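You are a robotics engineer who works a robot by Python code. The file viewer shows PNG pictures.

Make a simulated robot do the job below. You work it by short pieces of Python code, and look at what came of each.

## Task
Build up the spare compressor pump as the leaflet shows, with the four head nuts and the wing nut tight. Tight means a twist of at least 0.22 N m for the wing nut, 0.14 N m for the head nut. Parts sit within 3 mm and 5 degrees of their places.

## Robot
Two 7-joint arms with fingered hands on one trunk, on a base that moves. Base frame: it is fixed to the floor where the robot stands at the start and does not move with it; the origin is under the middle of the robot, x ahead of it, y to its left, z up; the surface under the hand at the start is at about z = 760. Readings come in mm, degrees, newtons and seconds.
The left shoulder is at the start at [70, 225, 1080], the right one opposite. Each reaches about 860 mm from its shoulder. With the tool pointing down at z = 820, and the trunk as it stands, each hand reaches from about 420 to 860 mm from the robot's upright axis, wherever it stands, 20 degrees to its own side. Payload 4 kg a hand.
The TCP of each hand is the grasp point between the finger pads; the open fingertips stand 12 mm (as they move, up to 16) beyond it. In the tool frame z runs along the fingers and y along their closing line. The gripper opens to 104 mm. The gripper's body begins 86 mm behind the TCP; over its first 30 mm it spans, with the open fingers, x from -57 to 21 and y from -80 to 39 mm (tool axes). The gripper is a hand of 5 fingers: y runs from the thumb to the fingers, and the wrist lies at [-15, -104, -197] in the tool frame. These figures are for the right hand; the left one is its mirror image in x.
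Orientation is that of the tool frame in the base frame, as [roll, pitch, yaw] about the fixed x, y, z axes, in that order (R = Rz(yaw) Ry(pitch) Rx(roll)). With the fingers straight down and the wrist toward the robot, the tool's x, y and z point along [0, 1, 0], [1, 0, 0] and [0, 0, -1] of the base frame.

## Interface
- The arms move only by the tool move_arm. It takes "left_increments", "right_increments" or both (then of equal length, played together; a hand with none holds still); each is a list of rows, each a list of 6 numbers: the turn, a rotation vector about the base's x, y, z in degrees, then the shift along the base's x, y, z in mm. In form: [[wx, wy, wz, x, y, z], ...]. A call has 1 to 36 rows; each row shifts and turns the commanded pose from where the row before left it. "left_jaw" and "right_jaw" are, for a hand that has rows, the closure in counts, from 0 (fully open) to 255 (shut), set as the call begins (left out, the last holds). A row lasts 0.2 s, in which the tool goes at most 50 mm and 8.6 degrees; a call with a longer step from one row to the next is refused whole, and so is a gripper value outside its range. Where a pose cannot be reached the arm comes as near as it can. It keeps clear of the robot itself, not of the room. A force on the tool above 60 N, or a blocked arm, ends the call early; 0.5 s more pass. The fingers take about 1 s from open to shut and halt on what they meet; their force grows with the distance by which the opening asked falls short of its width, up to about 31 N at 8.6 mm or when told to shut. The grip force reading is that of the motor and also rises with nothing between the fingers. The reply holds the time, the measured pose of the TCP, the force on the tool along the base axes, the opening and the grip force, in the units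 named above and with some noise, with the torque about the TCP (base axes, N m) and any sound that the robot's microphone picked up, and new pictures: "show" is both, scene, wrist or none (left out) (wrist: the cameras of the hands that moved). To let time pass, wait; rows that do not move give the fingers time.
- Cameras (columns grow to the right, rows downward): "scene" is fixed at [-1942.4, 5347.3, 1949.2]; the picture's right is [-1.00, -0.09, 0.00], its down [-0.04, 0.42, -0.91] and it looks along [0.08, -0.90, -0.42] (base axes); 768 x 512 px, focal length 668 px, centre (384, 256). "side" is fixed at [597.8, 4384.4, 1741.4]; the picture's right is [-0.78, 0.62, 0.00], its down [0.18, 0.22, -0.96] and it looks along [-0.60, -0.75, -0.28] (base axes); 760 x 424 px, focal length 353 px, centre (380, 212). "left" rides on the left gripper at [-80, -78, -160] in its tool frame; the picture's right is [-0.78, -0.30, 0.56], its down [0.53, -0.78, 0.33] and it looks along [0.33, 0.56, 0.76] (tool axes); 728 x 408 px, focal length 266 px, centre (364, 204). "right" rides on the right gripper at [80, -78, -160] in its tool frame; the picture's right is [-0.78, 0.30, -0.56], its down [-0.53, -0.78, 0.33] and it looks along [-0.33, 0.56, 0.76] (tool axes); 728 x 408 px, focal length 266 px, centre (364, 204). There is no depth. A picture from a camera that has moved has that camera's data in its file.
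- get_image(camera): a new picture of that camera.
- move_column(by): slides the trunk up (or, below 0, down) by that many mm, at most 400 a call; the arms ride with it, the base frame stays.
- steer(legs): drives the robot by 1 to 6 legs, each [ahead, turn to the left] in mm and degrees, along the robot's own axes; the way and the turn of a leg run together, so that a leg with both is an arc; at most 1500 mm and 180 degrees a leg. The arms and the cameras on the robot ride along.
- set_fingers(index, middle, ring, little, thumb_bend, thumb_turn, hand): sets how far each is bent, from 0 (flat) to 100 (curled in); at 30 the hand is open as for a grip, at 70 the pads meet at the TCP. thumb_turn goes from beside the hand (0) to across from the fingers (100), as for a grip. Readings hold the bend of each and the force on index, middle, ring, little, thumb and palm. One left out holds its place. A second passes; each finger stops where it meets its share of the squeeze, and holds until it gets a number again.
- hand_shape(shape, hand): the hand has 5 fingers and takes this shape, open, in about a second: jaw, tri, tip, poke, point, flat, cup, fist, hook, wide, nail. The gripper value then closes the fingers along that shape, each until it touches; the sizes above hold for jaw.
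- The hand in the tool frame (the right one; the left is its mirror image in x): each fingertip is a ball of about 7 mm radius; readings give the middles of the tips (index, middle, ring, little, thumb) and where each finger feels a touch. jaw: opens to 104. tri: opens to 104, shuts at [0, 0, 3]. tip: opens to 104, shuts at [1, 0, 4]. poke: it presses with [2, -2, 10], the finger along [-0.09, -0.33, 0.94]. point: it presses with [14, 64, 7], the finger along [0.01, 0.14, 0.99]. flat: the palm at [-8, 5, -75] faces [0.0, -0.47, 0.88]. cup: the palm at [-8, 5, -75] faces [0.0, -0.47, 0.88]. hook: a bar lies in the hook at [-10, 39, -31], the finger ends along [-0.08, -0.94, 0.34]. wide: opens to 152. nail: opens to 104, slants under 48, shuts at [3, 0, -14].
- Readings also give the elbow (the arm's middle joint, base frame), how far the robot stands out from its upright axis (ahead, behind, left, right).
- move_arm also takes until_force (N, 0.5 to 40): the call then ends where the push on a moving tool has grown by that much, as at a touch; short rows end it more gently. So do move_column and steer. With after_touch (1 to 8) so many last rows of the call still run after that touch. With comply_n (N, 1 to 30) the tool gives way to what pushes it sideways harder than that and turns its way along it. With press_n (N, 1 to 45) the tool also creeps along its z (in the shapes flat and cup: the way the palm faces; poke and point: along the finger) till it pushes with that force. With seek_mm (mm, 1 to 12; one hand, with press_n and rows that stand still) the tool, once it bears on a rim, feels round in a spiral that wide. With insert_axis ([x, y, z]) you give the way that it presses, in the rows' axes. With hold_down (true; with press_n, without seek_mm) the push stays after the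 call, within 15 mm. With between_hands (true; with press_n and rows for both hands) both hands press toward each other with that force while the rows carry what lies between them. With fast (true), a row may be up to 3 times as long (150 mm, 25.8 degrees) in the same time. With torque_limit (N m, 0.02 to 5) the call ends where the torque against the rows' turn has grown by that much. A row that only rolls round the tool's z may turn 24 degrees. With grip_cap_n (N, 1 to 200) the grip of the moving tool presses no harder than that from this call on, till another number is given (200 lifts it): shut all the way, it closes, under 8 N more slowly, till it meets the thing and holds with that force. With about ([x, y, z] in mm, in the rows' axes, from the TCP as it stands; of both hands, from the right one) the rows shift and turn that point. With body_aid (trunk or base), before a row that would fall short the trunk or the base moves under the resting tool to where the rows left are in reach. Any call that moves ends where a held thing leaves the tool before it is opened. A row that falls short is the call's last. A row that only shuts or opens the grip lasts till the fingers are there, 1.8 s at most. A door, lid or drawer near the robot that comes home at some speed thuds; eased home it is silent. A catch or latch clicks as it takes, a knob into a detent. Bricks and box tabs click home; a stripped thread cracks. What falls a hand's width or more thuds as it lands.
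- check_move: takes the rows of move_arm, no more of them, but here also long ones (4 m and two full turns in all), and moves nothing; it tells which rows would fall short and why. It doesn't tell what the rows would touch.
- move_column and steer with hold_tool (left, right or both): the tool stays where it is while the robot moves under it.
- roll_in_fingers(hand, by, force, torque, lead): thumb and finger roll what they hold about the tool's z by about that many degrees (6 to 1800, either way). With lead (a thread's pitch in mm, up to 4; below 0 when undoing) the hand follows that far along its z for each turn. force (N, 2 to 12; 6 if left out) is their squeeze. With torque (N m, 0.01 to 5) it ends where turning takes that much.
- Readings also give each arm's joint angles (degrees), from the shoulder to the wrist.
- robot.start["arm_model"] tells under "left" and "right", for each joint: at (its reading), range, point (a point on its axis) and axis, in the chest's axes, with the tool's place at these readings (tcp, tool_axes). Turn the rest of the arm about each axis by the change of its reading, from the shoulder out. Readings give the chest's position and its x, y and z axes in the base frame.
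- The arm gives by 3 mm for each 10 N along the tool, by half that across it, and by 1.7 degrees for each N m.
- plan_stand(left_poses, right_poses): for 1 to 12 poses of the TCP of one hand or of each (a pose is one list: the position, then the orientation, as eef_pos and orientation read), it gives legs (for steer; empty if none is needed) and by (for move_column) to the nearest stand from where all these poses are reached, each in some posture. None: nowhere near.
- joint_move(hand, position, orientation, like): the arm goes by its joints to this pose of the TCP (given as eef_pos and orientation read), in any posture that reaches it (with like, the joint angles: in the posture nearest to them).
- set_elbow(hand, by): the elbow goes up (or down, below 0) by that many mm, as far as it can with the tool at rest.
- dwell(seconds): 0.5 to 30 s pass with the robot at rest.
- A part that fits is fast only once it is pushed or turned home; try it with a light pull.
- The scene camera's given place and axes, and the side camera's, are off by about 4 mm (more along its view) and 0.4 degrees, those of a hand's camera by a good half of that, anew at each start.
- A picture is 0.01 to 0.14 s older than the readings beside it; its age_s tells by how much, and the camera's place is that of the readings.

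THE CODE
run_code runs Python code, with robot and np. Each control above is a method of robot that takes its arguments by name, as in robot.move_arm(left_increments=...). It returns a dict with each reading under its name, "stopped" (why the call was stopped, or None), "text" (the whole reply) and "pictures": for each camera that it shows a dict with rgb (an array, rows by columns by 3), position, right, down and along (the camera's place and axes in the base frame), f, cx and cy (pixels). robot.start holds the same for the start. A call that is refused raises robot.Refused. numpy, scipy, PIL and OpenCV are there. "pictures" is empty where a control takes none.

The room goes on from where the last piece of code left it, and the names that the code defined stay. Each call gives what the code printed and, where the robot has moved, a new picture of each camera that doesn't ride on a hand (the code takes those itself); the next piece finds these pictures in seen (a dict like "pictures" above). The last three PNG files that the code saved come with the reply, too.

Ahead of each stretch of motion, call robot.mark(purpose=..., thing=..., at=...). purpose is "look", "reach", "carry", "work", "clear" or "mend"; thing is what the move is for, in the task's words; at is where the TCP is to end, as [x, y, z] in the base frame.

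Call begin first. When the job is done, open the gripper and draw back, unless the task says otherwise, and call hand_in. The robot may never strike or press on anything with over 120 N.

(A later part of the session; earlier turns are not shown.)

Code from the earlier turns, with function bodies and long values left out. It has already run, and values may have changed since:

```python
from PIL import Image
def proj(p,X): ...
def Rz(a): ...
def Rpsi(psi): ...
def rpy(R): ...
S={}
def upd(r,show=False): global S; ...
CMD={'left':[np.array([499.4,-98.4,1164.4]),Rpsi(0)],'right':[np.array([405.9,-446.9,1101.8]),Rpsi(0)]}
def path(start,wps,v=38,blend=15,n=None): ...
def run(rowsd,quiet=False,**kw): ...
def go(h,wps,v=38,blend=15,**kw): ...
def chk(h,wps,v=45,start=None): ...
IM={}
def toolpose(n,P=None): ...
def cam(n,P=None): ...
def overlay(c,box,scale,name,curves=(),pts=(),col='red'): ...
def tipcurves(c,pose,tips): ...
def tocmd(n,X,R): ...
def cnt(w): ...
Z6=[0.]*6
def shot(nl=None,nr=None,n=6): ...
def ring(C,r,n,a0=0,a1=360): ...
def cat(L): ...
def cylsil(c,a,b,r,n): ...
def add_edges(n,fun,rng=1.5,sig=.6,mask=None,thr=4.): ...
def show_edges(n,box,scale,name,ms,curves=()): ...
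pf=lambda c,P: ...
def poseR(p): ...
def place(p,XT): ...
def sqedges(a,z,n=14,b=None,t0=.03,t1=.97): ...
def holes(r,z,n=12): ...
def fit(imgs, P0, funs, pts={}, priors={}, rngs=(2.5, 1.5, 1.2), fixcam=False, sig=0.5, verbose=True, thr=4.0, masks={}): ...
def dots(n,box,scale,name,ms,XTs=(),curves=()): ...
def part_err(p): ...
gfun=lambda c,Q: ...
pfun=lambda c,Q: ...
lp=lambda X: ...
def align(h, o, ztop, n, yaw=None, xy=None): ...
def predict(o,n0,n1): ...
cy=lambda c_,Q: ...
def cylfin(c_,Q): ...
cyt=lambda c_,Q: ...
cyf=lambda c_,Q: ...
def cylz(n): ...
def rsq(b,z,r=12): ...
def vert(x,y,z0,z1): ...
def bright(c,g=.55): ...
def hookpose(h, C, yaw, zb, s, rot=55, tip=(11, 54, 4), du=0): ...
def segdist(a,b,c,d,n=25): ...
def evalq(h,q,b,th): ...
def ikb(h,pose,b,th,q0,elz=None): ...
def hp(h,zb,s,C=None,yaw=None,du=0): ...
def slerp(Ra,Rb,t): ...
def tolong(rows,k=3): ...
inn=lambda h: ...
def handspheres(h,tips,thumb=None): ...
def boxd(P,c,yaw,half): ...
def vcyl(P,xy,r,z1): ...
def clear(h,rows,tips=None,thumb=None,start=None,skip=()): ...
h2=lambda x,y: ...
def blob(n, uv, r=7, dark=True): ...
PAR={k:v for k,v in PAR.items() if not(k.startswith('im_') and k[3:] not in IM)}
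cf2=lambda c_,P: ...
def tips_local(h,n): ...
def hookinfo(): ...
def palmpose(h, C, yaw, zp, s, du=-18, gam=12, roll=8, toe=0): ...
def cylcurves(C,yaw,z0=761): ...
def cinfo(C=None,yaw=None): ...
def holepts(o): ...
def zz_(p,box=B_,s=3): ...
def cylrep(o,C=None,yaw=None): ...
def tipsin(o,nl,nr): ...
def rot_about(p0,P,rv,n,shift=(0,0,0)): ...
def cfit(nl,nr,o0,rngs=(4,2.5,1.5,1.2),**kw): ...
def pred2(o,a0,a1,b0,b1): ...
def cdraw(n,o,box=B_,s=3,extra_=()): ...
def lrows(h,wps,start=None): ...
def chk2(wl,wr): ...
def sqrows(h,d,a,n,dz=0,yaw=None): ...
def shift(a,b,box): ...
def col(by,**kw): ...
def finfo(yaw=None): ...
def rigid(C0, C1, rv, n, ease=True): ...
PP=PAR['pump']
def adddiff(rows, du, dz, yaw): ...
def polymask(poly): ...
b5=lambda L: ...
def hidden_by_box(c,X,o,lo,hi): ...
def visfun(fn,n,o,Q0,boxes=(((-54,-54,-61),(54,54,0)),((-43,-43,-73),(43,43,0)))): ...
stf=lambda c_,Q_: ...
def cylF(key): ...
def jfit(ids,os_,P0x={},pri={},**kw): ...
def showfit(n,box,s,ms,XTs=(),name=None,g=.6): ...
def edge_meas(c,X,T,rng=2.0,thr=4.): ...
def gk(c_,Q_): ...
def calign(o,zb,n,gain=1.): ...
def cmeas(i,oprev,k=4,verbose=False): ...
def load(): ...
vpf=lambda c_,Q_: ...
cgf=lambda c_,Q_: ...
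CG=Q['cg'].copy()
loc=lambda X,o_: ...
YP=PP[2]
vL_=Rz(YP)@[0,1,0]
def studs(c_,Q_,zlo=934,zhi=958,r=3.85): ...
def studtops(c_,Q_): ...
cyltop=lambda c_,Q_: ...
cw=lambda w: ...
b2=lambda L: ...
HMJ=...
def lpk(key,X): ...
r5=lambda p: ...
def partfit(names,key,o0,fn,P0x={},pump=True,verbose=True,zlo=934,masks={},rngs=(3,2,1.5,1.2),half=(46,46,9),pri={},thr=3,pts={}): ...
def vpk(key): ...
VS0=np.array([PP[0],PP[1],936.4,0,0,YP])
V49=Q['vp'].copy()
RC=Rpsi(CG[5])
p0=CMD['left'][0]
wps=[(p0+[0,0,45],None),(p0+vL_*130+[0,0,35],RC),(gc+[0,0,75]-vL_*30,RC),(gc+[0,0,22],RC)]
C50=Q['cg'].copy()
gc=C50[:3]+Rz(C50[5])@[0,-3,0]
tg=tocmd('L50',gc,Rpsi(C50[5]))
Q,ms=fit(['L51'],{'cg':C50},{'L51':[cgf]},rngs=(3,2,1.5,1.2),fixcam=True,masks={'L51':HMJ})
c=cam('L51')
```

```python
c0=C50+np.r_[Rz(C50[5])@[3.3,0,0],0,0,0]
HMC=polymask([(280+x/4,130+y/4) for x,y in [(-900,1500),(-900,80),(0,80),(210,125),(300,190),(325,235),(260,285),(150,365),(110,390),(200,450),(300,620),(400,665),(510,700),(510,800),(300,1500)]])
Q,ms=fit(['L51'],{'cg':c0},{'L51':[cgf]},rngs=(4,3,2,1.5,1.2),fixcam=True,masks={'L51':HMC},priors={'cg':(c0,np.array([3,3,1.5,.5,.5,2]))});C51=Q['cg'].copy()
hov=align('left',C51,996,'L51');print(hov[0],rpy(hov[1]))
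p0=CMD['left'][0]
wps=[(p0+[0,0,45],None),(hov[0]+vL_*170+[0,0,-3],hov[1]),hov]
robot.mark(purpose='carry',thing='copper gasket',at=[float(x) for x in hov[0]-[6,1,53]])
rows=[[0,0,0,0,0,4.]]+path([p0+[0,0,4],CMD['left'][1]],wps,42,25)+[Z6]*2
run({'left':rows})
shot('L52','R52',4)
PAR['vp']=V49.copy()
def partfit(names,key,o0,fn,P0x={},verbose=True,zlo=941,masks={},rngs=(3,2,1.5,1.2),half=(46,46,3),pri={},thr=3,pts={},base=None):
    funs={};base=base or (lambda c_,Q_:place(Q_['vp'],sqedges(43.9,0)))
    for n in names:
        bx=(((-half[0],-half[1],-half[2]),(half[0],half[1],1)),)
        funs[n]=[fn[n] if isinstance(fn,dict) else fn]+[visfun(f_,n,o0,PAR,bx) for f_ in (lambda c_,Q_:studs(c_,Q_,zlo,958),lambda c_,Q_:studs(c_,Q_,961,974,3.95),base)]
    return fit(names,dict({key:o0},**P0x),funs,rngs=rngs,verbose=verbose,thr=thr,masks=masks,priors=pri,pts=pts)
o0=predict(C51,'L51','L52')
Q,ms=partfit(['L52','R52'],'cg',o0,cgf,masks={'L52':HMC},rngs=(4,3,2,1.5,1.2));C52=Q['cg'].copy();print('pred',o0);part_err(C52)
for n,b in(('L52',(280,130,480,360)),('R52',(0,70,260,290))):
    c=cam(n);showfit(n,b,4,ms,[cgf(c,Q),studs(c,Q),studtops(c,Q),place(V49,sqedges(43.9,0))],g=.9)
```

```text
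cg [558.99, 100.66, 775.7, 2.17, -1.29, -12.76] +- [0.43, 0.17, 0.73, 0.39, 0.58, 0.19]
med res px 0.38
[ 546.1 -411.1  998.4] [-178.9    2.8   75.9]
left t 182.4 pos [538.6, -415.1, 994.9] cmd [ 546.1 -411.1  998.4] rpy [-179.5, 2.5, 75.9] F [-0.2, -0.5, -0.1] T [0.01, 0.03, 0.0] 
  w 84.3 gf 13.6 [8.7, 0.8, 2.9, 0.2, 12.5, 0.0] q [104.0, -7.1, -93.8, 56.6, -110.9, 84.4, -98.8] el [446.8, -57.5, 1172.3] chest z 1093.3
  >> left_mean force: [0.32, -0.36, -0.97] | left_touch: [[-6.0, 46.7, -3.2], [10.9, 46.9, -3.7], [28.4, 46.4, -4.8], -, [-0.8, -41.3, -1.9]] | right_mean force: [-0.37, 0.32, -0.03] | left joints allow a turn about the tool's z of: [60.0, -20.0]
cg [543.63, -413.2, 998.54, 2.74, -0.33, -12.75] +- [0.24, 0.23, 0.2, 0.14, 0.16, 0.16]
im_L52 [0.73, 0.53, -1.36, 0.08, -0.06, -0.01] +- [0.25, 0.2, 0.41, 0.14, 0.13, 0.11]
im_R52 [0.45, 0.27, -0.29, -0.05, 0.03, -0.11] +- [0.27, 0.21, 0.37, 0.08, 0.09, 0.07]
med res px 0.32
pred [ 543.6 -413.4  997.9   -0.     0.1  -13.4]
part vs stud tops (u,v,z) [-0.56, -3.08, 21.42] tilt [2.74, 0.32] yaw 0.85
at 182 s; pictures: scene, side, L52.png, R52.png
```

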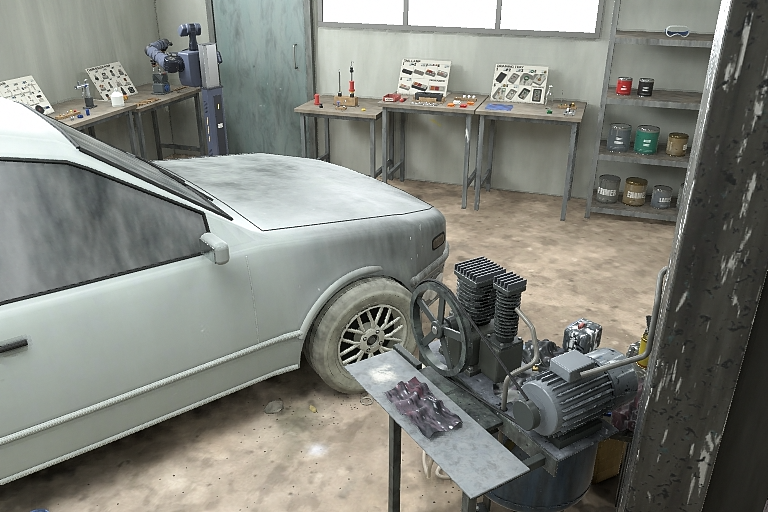

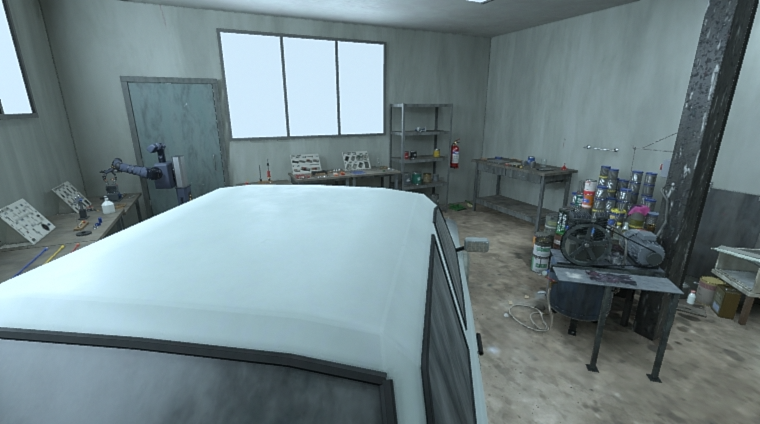

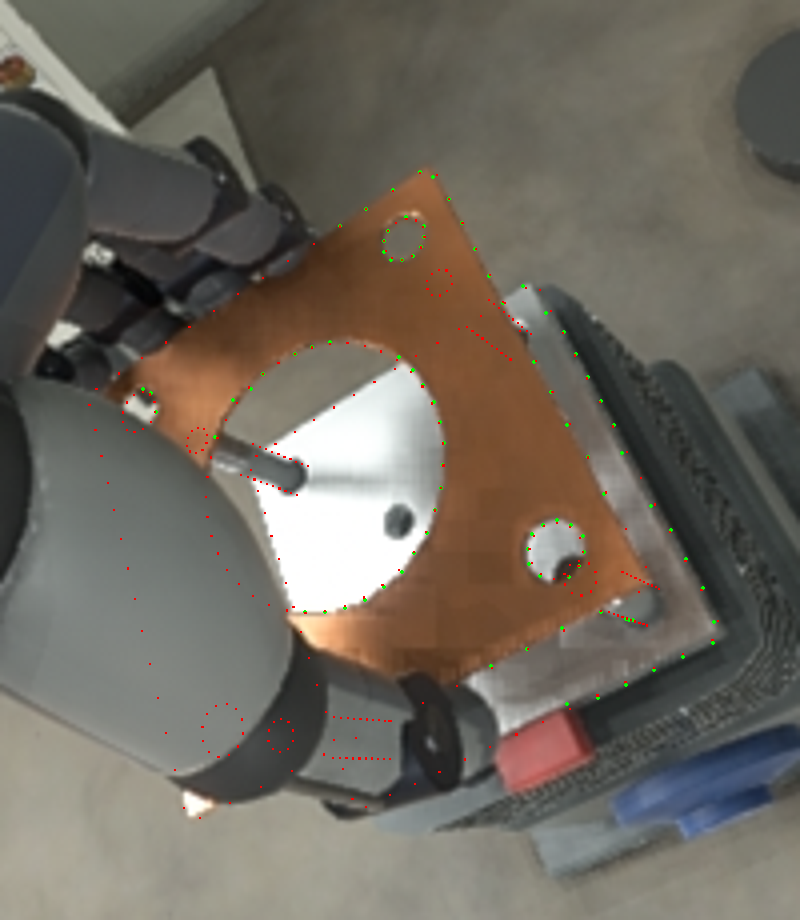

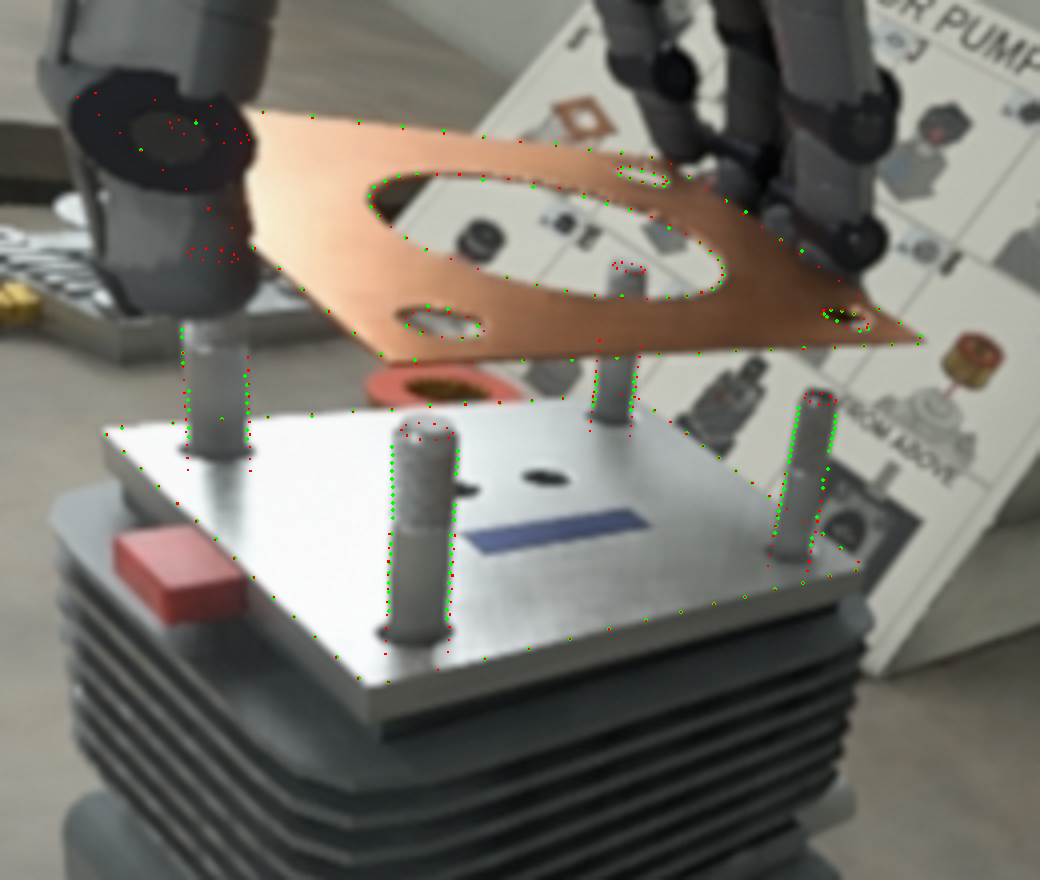

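```python
tg=align('left',C52,983.5,'L52')
run({'left':path(CMD['left'],[tg],8)+[Z6]*2})
shot('L53','R53',4)
o0=predict(C52,'L52','L53')
Q,ms=partfit(['L53','R53'],'cg',o0,cgf,masks={'L53':HMC},rngs=(3,2.5,2,1.5,1.2));C53=Q['cg'].copy();print('pred',o0);part_err(C53)
for n,b in(('L53',(280,130,480,360)),('R53',(0,70,260,290))):
    c=cam(n);showfit(n,b,4,ms,[cgf(c,Q),studs(c,Q),studtops(c,Q),place(V49,sqedges(43.9,0))],g=.9)
```

```text
left t 183.7 pos [540.3, -412.7, 978.9] cmd [ 547.3 -408.4  983.6] rpy [-179.8, 4.8, 75.0] F [0.2, -0.6, -0.1] T [-0.01, 0.0, -0.01] 
  w 84.3 gf 14.0 [8.6, 0.8, 2.9, 0.0, 12.4, 0.0] q [102.5, -3.9, -94.2, 62.0, -112.5, 81.7, -95.6] el [457.1, -44.0, 1164.0] chest z 1093.3
  >> left_mean force: [-0.37, 0.13, -0.7] | left_touch: [[-6.6, 46.7, -2.6], [10.9, 46.7, -3.7], [28.0, 46.9, -5.3], -, [-0.9, -41.4, -2.0]] | right_mean force: [-0.14, -0.39, 0.17] | left joints allow a turn about the tool's z of: [60.0, -30.0]
cg [546.11, -409.34, 983.5, 0.33, -0.35, -13.94] +- [0.19, 0.17, 0.18, 0.16, 0.17, 0.16]
im_L53 [1.53, 0.23, -0.92, 0.07, -0.06, 0.01] +- [0.2, 0.14, 0.42, 0.14, 0.13, 0.1]
im_R53 [0.39, -0.08, -0.14, -0.03, 0.01, -0.1] +- [0.3, 0.23, 0.37, 0.09, 0.1, 0.08]
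med res px 0.30
pred [ 544.6 -409.7  984.3    0.4   -0.1  -13.6]
part vs stud tops (u,v,z) [0.93, 1.26, 6.39] tilt [0.41, -0.26] yaw -0.34
at 184 s; pictures: scene, side, L53.png, R53.png
```

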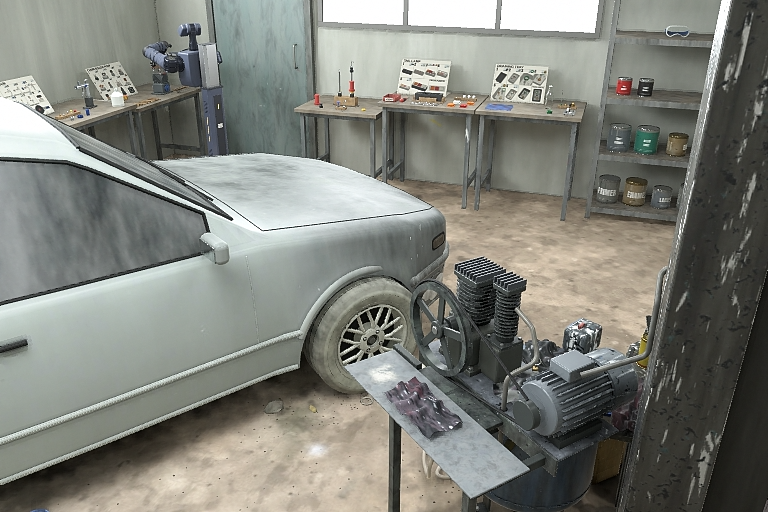

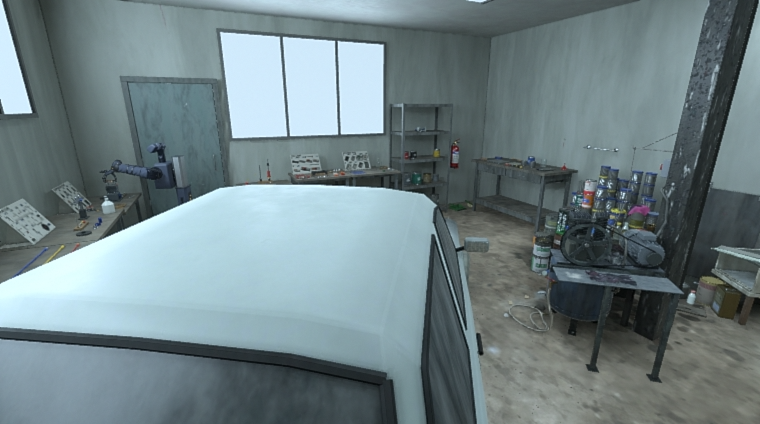

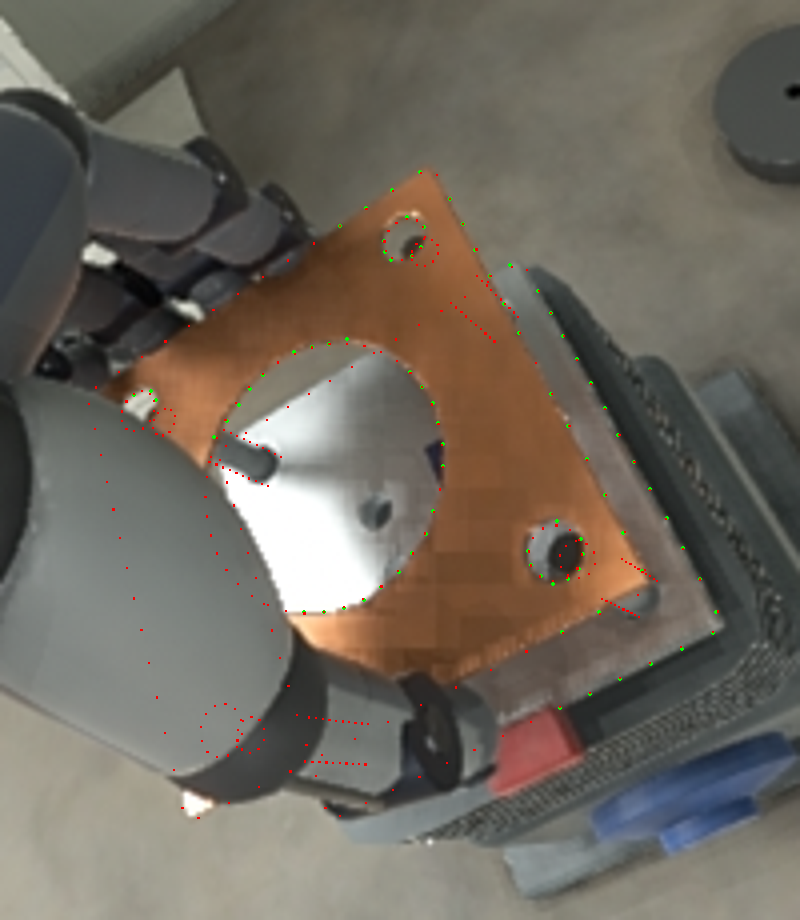

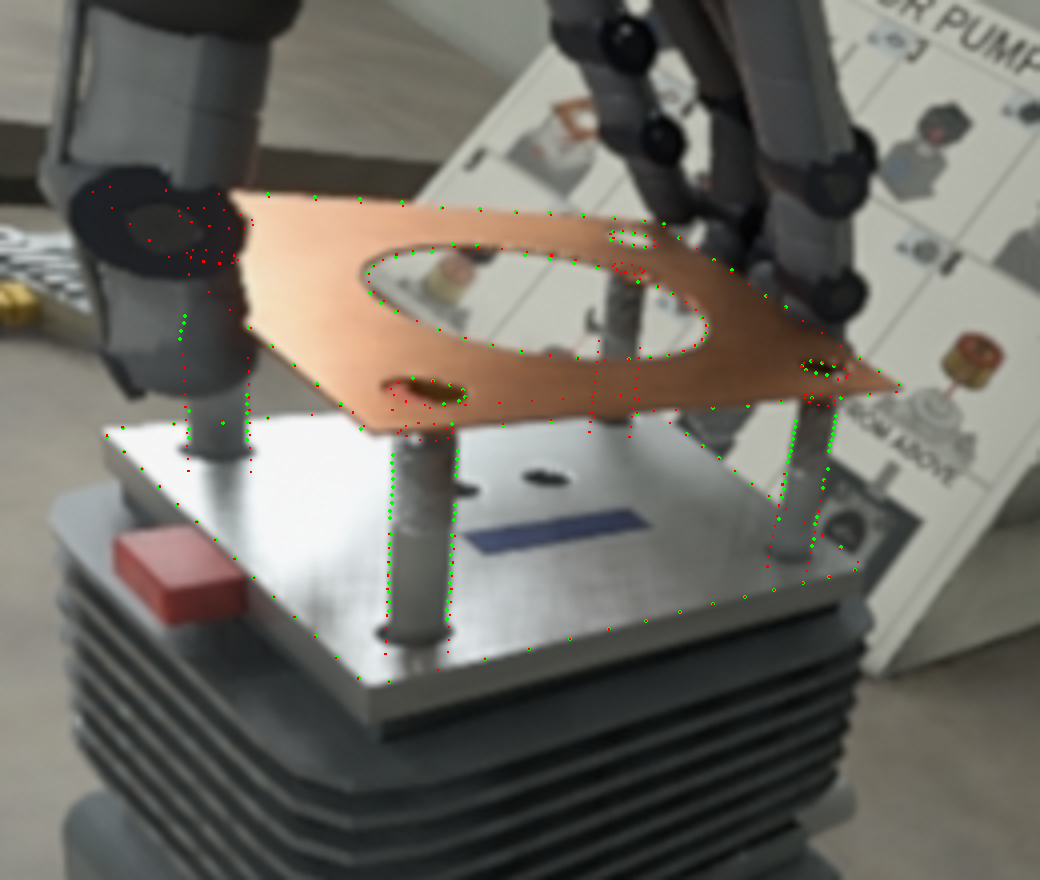

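```python
d=Rz(YP)@[-0.7,-1.0,0]
rows=[[0,0,.25,*map(float,d)],Z6]+[[0,0,0,0,0,-1.6]]*5+[[0,0,0,0,0,-4.]]*4+[[0,0,0,0,0,-2.]]
pre=[x.copy() for x in CMD['left']]
run({'left':rows},until_force=3)
shot('L54','R54',3)
o0=predict(C53,'L53','L54');print('pred',o0)
Q,ms=partfit(['L54','R54'],'cg',o0,cgf,masks={'L54':HMC},rngs=(3,2.5,2,1.5,1.2));C54=Q['cg'].copy();part_err(C54)
for n,b in(('L54',(280,130,480,360)),('R54',(0,100,260,290))):
    c=cam(n);showfit(n,b,4,ms,[cgf(c,Q),studtops(c,Q)],g=.9)
```

```text
left t 186.6 pos [539.3, -412.3, 952.7] cmd [ 546.4 -409.2  957.6] rpy [-179.8, 4.8, 75.1] F [0.2, 0.1, -0.7] T [0.0, -0.02, 0.02] 
  w 84.1 gf 14.1 [8.2, 0.9, 3.1, 0.9, 12.1, 0.0] q [98.6, -3.5, -93.7, 63.3, -116.6, 81.3, -94.0] el [461.3, -43.6, 1143.7] chest z 1095.6
  >> left_touch: [[-5.7, 48.0, -4.2], [11.1, 46.9, -4.0], [28.0, 46.6, -6.5], [37.9, 38.3, -27.6], [-0.4, -40.2, -1.6]] | left joints allow a turn about the tool's z of: [60.0, -30.0]
pred [ 543.2 -410.   957.4    0.3   -0.2  -13.9]
cg [544.62, -409.65, 957.8, 1.42, -0.69, -13.47] +- [0.22, 0.15, 0.24, 0.24, 0.23, 0.18]
im_L54 [0.77, 0.17, 0.88, 1.13, -0.01, -0.16] +- [0.26, 0.12, 0.48, 0.35, 0.12, 0.12]
im_R54 [0.02, -1.57, 0.95, 0.13, -0.02, 0.27] +- [0.29, 0.28, 0.61, 0.18, 0.11, 0.07]
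med res px 0.32
part vs stud tops (u,v,z) [-0.44, 0.61, -19.32] tilt [1.54, -0.34] yaw 0.13
at 187 s; pictures: scene, side, L54.png, R54.png
```

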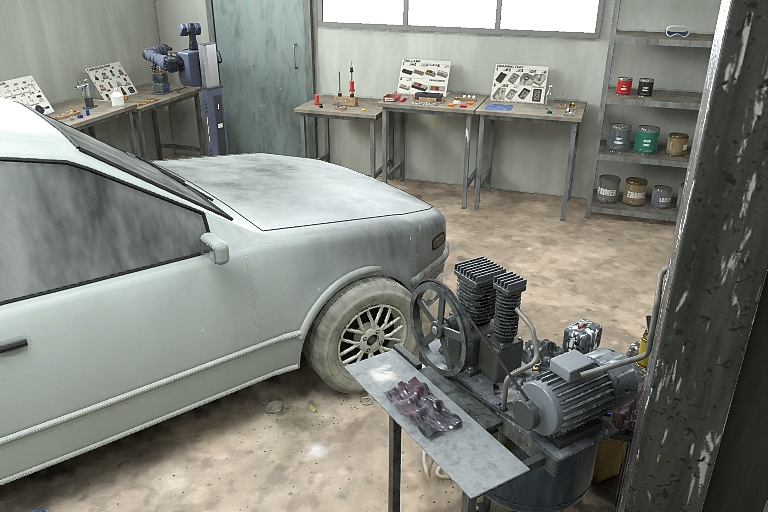

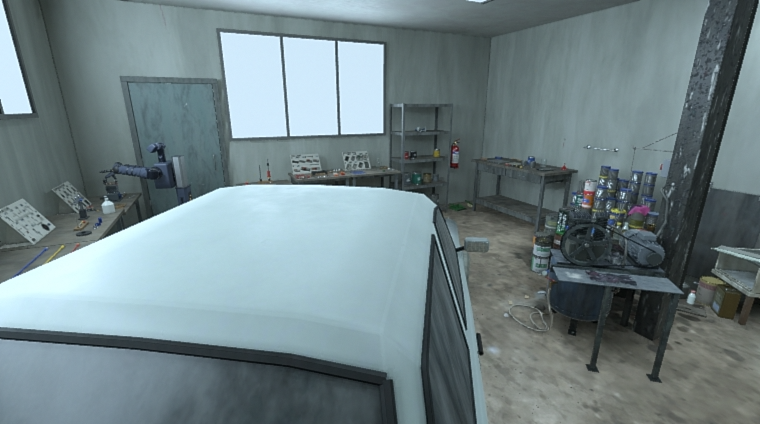

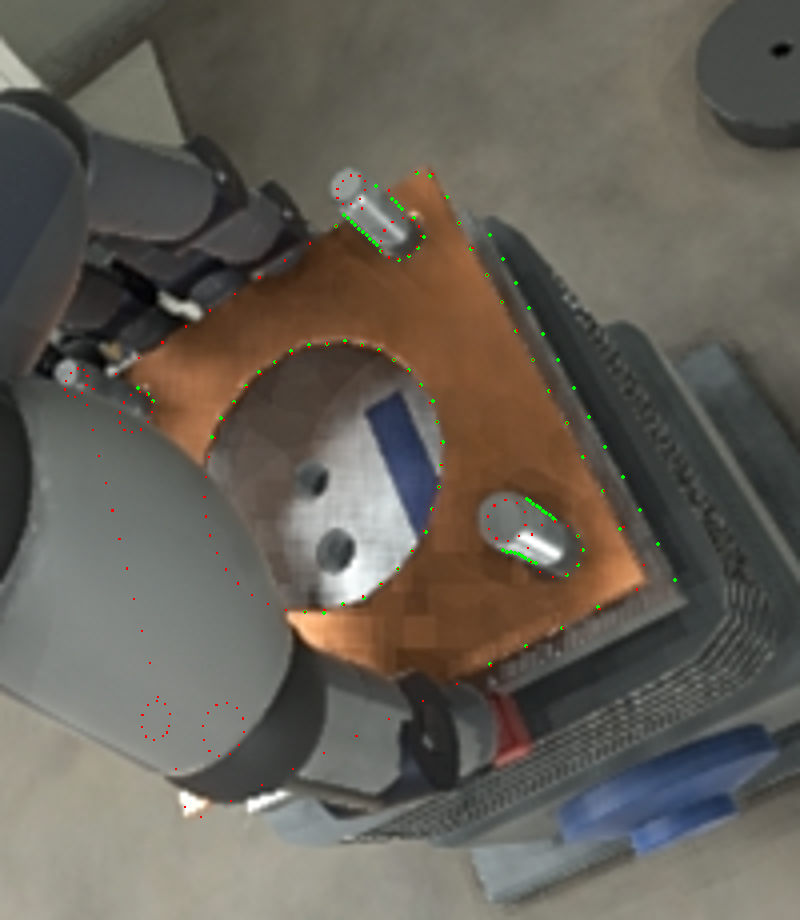

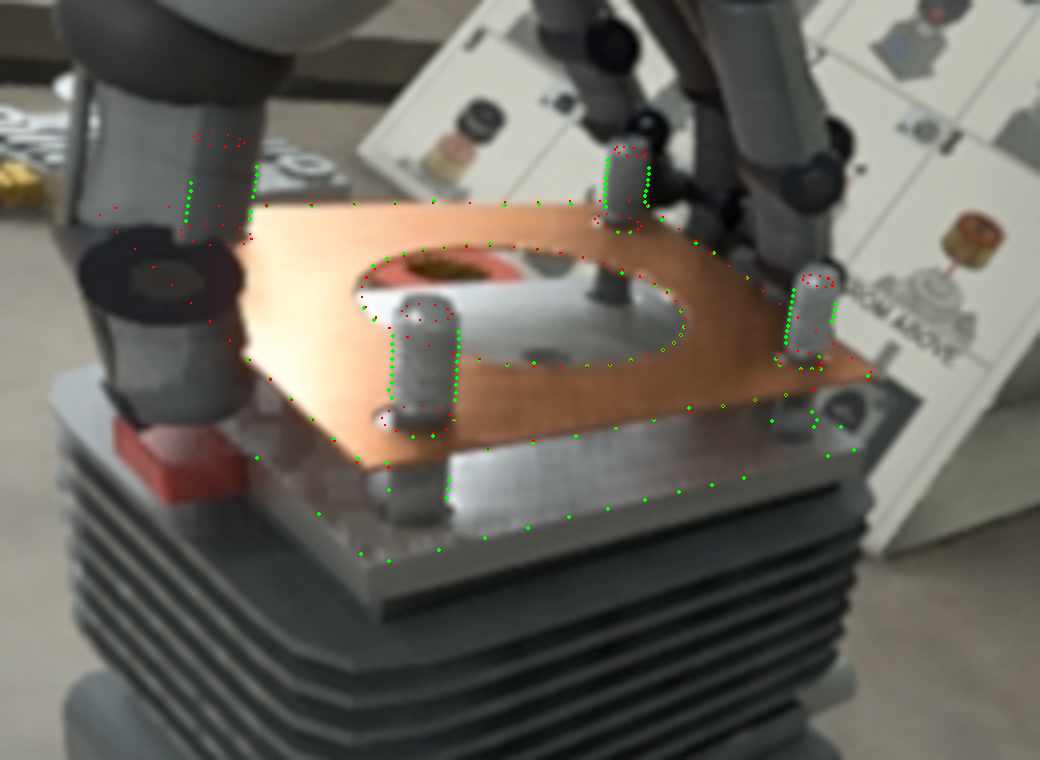

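```python
HD=np.array([752.1,22.3,786.3,0,0,2.3])
L=[]
for n in IM:
    c=cam(n);uv=proj(c,HD[:3]);dd=np.linalg.norm(c['position']-HD[:3])
    if 20<uv[0]<708 and 10<uv[1]<398 and (HD[:3]-c['position'])@c['along']>0 and dd<480: L.append((n,np.round(uv).tolist(),round(dd),loc(c['position'],HD).tolist()))
for x in L: print(x)
def crop(n,X,hw,s):
    c=cam(n);u,v=proj(c,X);b=(int(u-hw),int(v-hw),int(u+hw),int(v+hw));return Image.fromarray(c['rgb']).crop(b).resize((2*hw*s,2*hw*s),Image.BICUBIC),b
W_=Image.new('RGB',(1400,1400))
for i,(n,hw,s) in enumerate([('L25',70,5),('R25',70,5),('L19',70,5),('R43',35,10)]):
    im,b=crop(n,HD[:3]+[0,0,15],hw,s);W_.paste(im,(700*(i%2),700*(i//2)));print(n,b)
W_.save('a.png')
```

```text
('L2', [266.0, 203.0], 463, [-352.1, -178.7, 242.5])
('L4', [210.0, 181.0], 423, [-351.3, -180.5, 150.2])
('L18', [323.0, 220.0], 405, [-210.5, -204.6, 278.7])
('R19', [144.0, 349.0], 358, [-86.1, -296.0, 182.9])
('R20', [159.0, 338.0], 343, [-75.4, -275.7, 189.7])
('R21', [152.0, 345.0], 344, [-81.3, -275.3, 188.9])
('L22', [363.0, 29.0], 274, [-13.2, -35.8, 271.5])
('R22', [184.0, 292.0], 411, [-88.8, -302.8, 263.1])
('L23', [362.0, 29.0], 274, [-13.0, -35.6, 271.4])
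('R23', [184.0, 292.0], 411, [-89.0, -302.9, 263.5])
('L24', [362.0, 29.0], 274, [-13.0, -35.6, 271.4])
('R24', [184.0, 292.0], 411, [-89.0, -303.0, 263.5])
('L25', [361.0, 29.0], 274, [-12.5, -36.3, 271.5])
('R25', [184.0, 293.0], 411, [-88.8, -302.7, 263.0])
('R26', [177.0, 350.0], 374, [-95.7, -302.7, 197.2])
('R27', [182.0, 350.0], 364, [-83.7, -288.6, 205.0])
('R28', [186.0, 319.0], 365, [-80.3, -277.0, 223.8])
('R29', [256.0, 212.0], 427, [-103.6, -321.9, 260.3])
('R30', [256.0, 235.0], 404, [-92.7, -322.4, 225.4])
('R31', [261.0, 230.0], 410, [-91.5, -324.8, 233.5])
('R32', [262.0, 229.0], 413, [-89.7, -327.1, 235.2])
('R33', [261.0, 230.0], 412, [-89.8, -326.6, 235.2])
('L42', [336.0, 180.0], 453, [-328.3, -75.6, 302.3])
('L43', [287.0, 150.0], 392, [-329.7, -76.2, 197.4])
('L44', [261.0, 131.0], 368, [-326.1, -75.3, 153.0])
('L50', [330.0, 84.0], 345, [-301.3, 24.5, 167.1])
('L51', [322.0, 69.0], 330, [-294.2, 27.8, 146.2])
L25 (289, -43, 429, 96)
R25 (107, 232, 247, 372)
L19 (264, -90, 404, 49)
R43 (4, 93, 74, 163)
at 187 s; pictures: a.png
```

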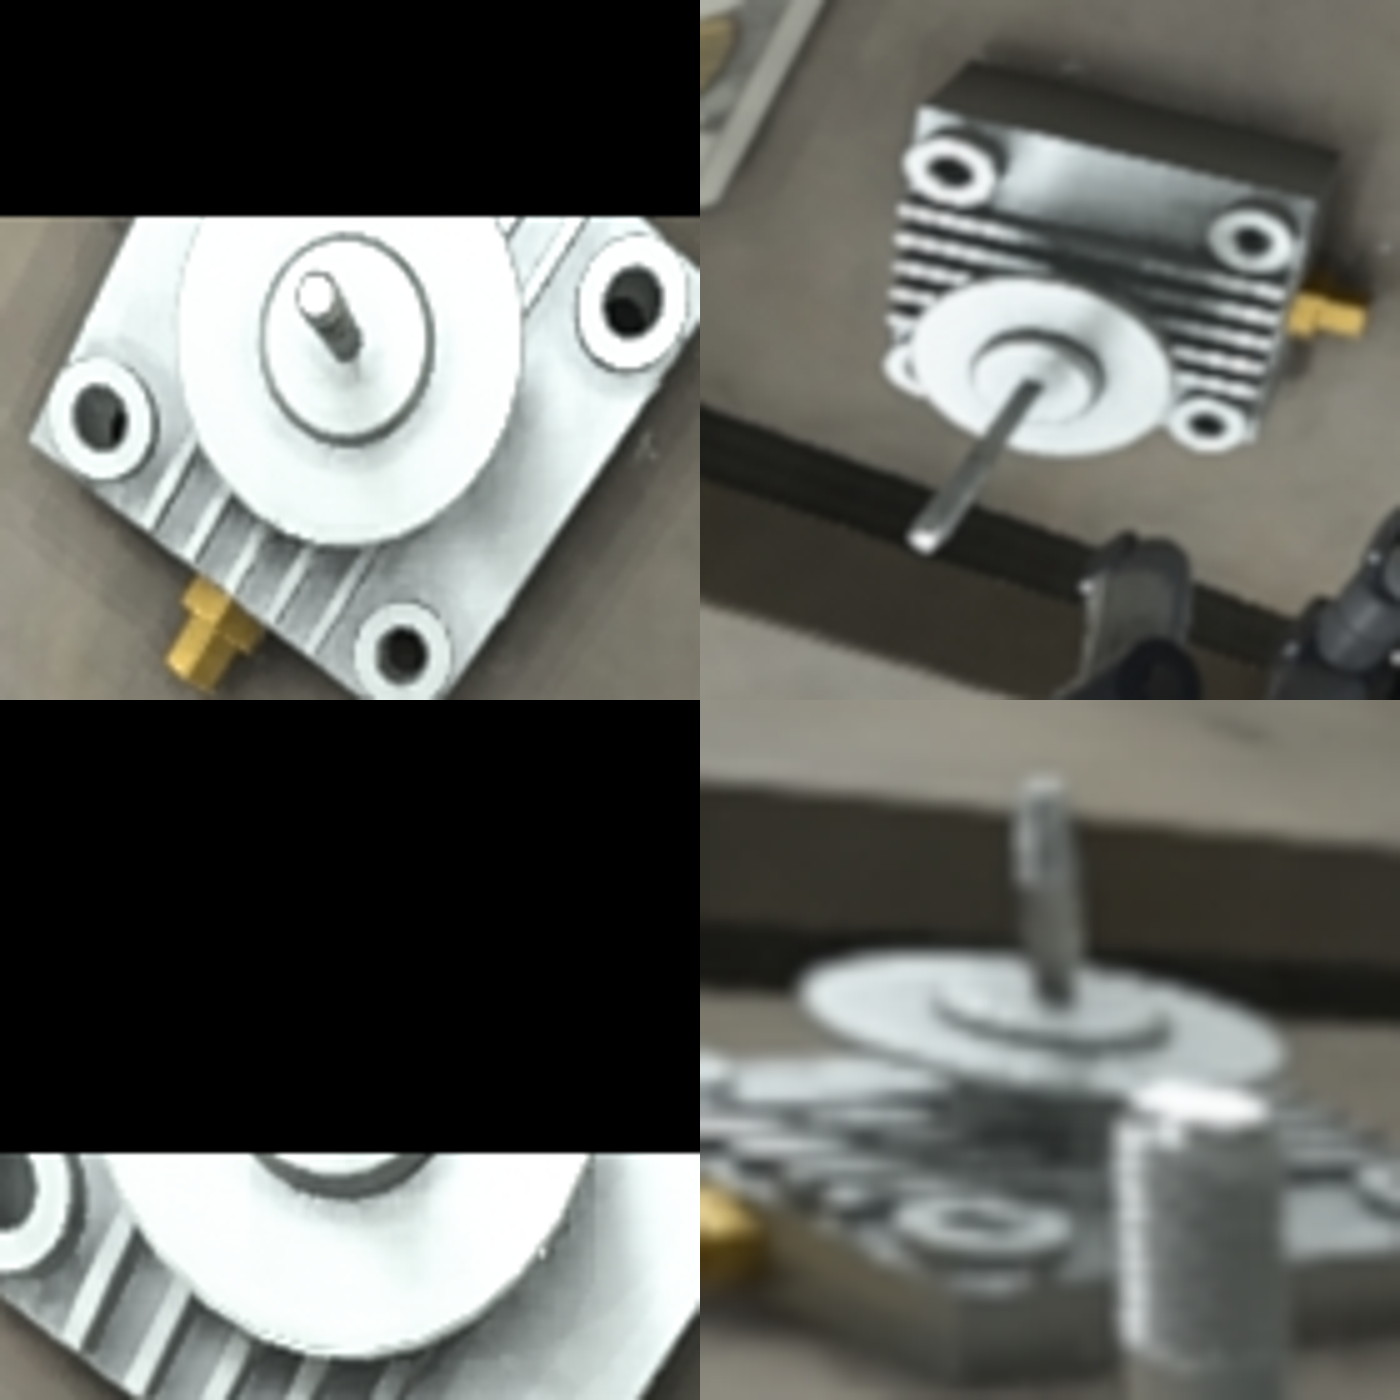

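```python
fL=lambda x,y:(289+x/5,-43+y/5);fR=lambda x,y:(107+(x-700)/5,232+y/5);fO=lambda x,y:(4+(x-700)/10,93+(y-700)/10)
# hs: half size, base top, base bottom, disc z, hub z, stud top z, outlet u, outlet z (all relative to the boss tops)
HS0=np.array([43,-4,-24,18,21,68,-64,-14.])
def hp_(f): return lambda Q_:poseR(Q_['hd'])@np.array(f(Q_['hs']),float)+Q_['hd'][:3]
PT={'NL':lambda s:(-33,33,0),'NR':lambda s:(-33,-33,0),'FR':lambda s:(33,-33,0),'FL':lambda s:(33,33,0),'cNL':lambda s:(-s[0],s[0],s[1]),'cNR':lambda s:(-s[0],-s[0],s[1]),'cFR':lambda s:(s[0],-s[0],s[1]),'bFR':lambda s:(s[0],-s[0],s[2]),'bNR':lambda s:(-s[0],-s[0],s[2]),'disc':lambda s:(0,0,s[3]),'hub':lambda s:(0,0,s[4]),'top':lambda s:(0,0,s[5]),'out':lambda s:(s[6],0,s[7])}
obs={'L25':(fL,dict(NL=(100,418),NR=(402,655),FR=(632,302),cNL=(30,438),top=(316,293),out=(188,675),hub=(345,345))),
     'R25':(fR,dict(FR=(950,172),NR=(1251,240),NL=(1207,425),cFR=(920,105),cNR=(1318,203),cNL=(1255,441),bFR=(977,62),bNR=(1340,155),disc=(1043,366),hub=(1035,383),top=(922,542),out=(1365,323))),
     'R43':(fO,dict(top=(1043,782),hub=(1055,1005),NR=(982,1222),cNR=(960,1290),bNR=(965,1380),disc=(1043,1020)))}
pts={n:[(hp_(PT[k]),f_(*p)) for k,p in d.items()] for n,(f_,d) in obs.items()}
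Q,ms=fit(list(obs),{'hd':HD,'hs':HS0},{},pts=pts,rngs=(),priors={'hd':(HD,np.array([3,3,3,.02,.02,3]))})
def headedges(c_,Q_):
    s=Q_['hs'];r_=Q_['hr']
    return place(Q_['hd'],cat([holes(r_[0],0),holes(r_[1],0,16),sqedges(s[0],s[1]),ring([0,0,s[3]],r_[2],48),ring([0,0,s[4]],r_[3],24)]))
Q,ms=fit(list(obs),{'hd':Q['hd'],'hs':Q['hs'],'hr':[4.5,10,29,14]},{n:[headedges] for n in ('L25','R25')},pts=pts,rngs=(4,3,2,1.5,1.2),priors={'hd':(HD,np.array([3,3,3,.02,.02,3]))})
HD=Q['hd'].copy();PAR['hs']=Q['hs'].copy();PAR['hr']=Q['hr'].copy()
for n,b in(('L25',(280,0,440,120)),('R25',(120,232,260,352))): showfit(n,b,7,ms,[headedges(0,Q)],g=1.6)
```

```text
hd [751.13, 22.93, 786.93, -0.0, 0.0, 2.56] +- [0.73, 0.93, 1.05, 0.02, 0.02, 0.22]
hs [43.72, -6.54, -24.4, 19.63, 23.48, 64.65, -62.08, -13.4] +- [0.3, 0.67, 0.93, 0.94, 0.78, 0.69, 0.54, 1.07]
im_L25 [0.18, -0.23, -0.0, 0.0, -0.01, -0.01] +- [0.73, 0.86, 0.65, 0.11, 0.11, 0.11]
im_R25 [0.01, 0.2, 0.0, 0.0, -0.03, 0.01] +- [0.73, 0.88, 0.63, 0.11, 0.12, 0.11]
im_R43 [-0.09, -0.04, -0.04, -0.01, 0.01, 0.0] +- [0.89, 0.94, 0.66, 0.09, 0.11, 0.09]
med res px 0.04
hd [751.09, 22.73, 787.05, 0.0, -0.0, 2.53] +- [0.7, 0.93, 0.68, 0.02, 0.02, 0.11]
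hs [43.96, -6.72, -24.21, 19.74, 23.43, 64.29, -62.2, -13.53] +- [0.09, 0.23, 0.76, 0.2, 0.27, 0.54, 0.53, 0.96]
hr [4.75, 9.08, 27.57, 12.41] +- [0.07, 0.06, 0.08, 0.08]
im_L25 [-0.02, -0.71, 0.27, 0.03, -0.01, 0.02] +- [0.7, 0.93, 0.62, 0.1, 0.1, 0.1]
im_R25 [0.22, 0.72, -0.25, -0.06, 0.04, -0.01] +- [0.71, 0.94, 0.63, 0.1, 0.1, 0.1]
im_R43 [-0.09, -0.05, -0.05, -0.02, 0.01, -0.0] +- [0.89, 0.94, 0.66, 0.08, 0.11, 0.09]
med res px 0.19
at 187 s; pictures: L25.png, R25.png
```

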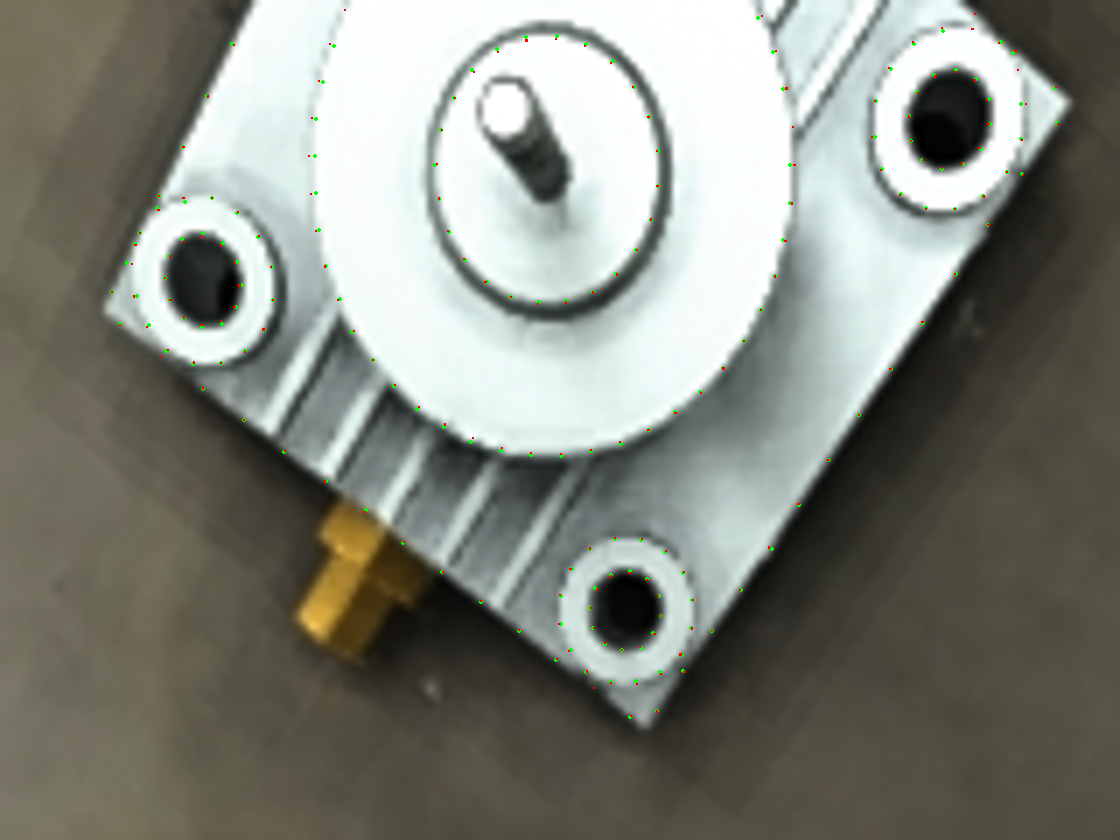

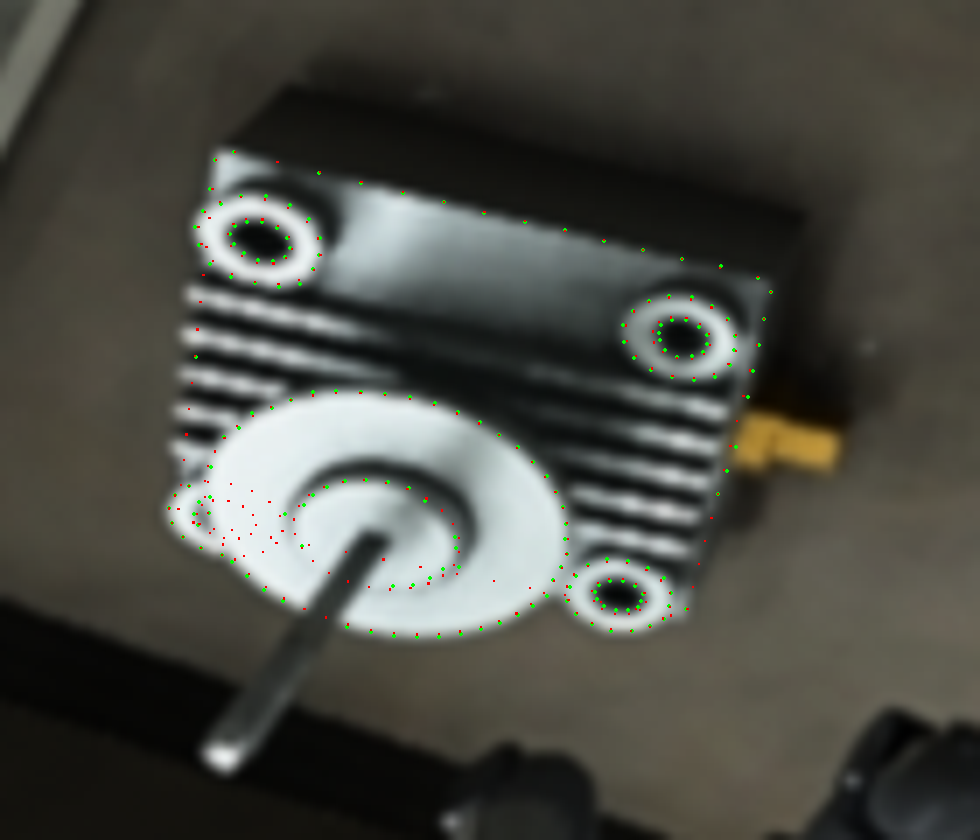

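```python
robot.mark(purpose='clear',thing='copper gasket',at=[float(x) for x in np.array(S['left_eef_pos'])+[0,0,45]])
run({'left':[Z6]},left_jaw=cw(112),quiet=True)
off=np.array([-6.6,-2.6,-3.8]);CMD['left'][0]=CMD['left'][0]+off
print(S['left_eef_pos'],CMD['left'][0],S['left_finger forces'])
shot(None,'R55',2)
RH=Rpsi(HD[5]);gh=HD[:3]+Rz(HD[5])@[0,-2.5,0];gh[2]=804.5
p0=CMD['left'][0]
wps=[(p0+[0,0,48],None),(p0+vL_*130+[20,0,35],RH),(gh+[0,-25,110],RH),(gh+[0,0,70],RH)]
robot.mark(purpose='reach',thing='head',at=[float(x) for x in gh])
go('left',wps,v=42,blend=25)
upd(robot.hand_shape(shape='tri',hand='left'));print(S['left_fingertips'],S['left_bend'])
shot('L56','R56',3)
Image.fromarray(IM['R56']['rgb']).crop((0,110,260,330)).resize((1040,880),Image.BICUBIC).save('a.png')
c=cam('L56');overlay(c,(130,60,560,408),3,'b.png',[(x,'yellow') for x in tipcurves(c,toolpose('L56'),S['left_fingertips'])],pts=headedges(0,dict(PAR,hd=HD))[0][::3])
```

```text
>> left_mean force: [0.08, 0.22, -0.51] | right_mean force: [0.03, -0.06, -0.14] | left joints allow a turn about the tool's z of: [60.0, -30.0]
[538.0, -410.7, 952.5] [ 539.8 -411.8  953.8] [0.1, 0.0, 0.1, 0.1, 0.1, 0.0]
left t 191.6 pos [750.0, 19.9, 873.9] cmd [751.2  20.2 874.5] rpy [179.7, -0.3, 92.5] F [-0.7, -0.2, 0.3] T [0.01, -0.01, 0.02] 
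  w 108.7 gf 0.0 [0.1, 0.0, 0.0, 0.0, 0.0, 0.1] q [93.9, 60.0, -99.8, 95.5, -125.0, 71.7, -104.3] el [499.5, 302.1, 1106.3] chest z 1095.3
  >> left joints allow a turn about the tool's z of: [40.0, -120.0]
[[-8.8, 58.1, 2.4], [7.9, 59.9, 4.0], [24.9, -6.8, -51.9], [36.9, -9.1, -55.7], [-0.7, -60.3, 1.4]] [30.0, 30.0, 93.0, 92.0, 34.0, 97.0]
at 193 s; pictures: scene, side, a.png, b.png
```

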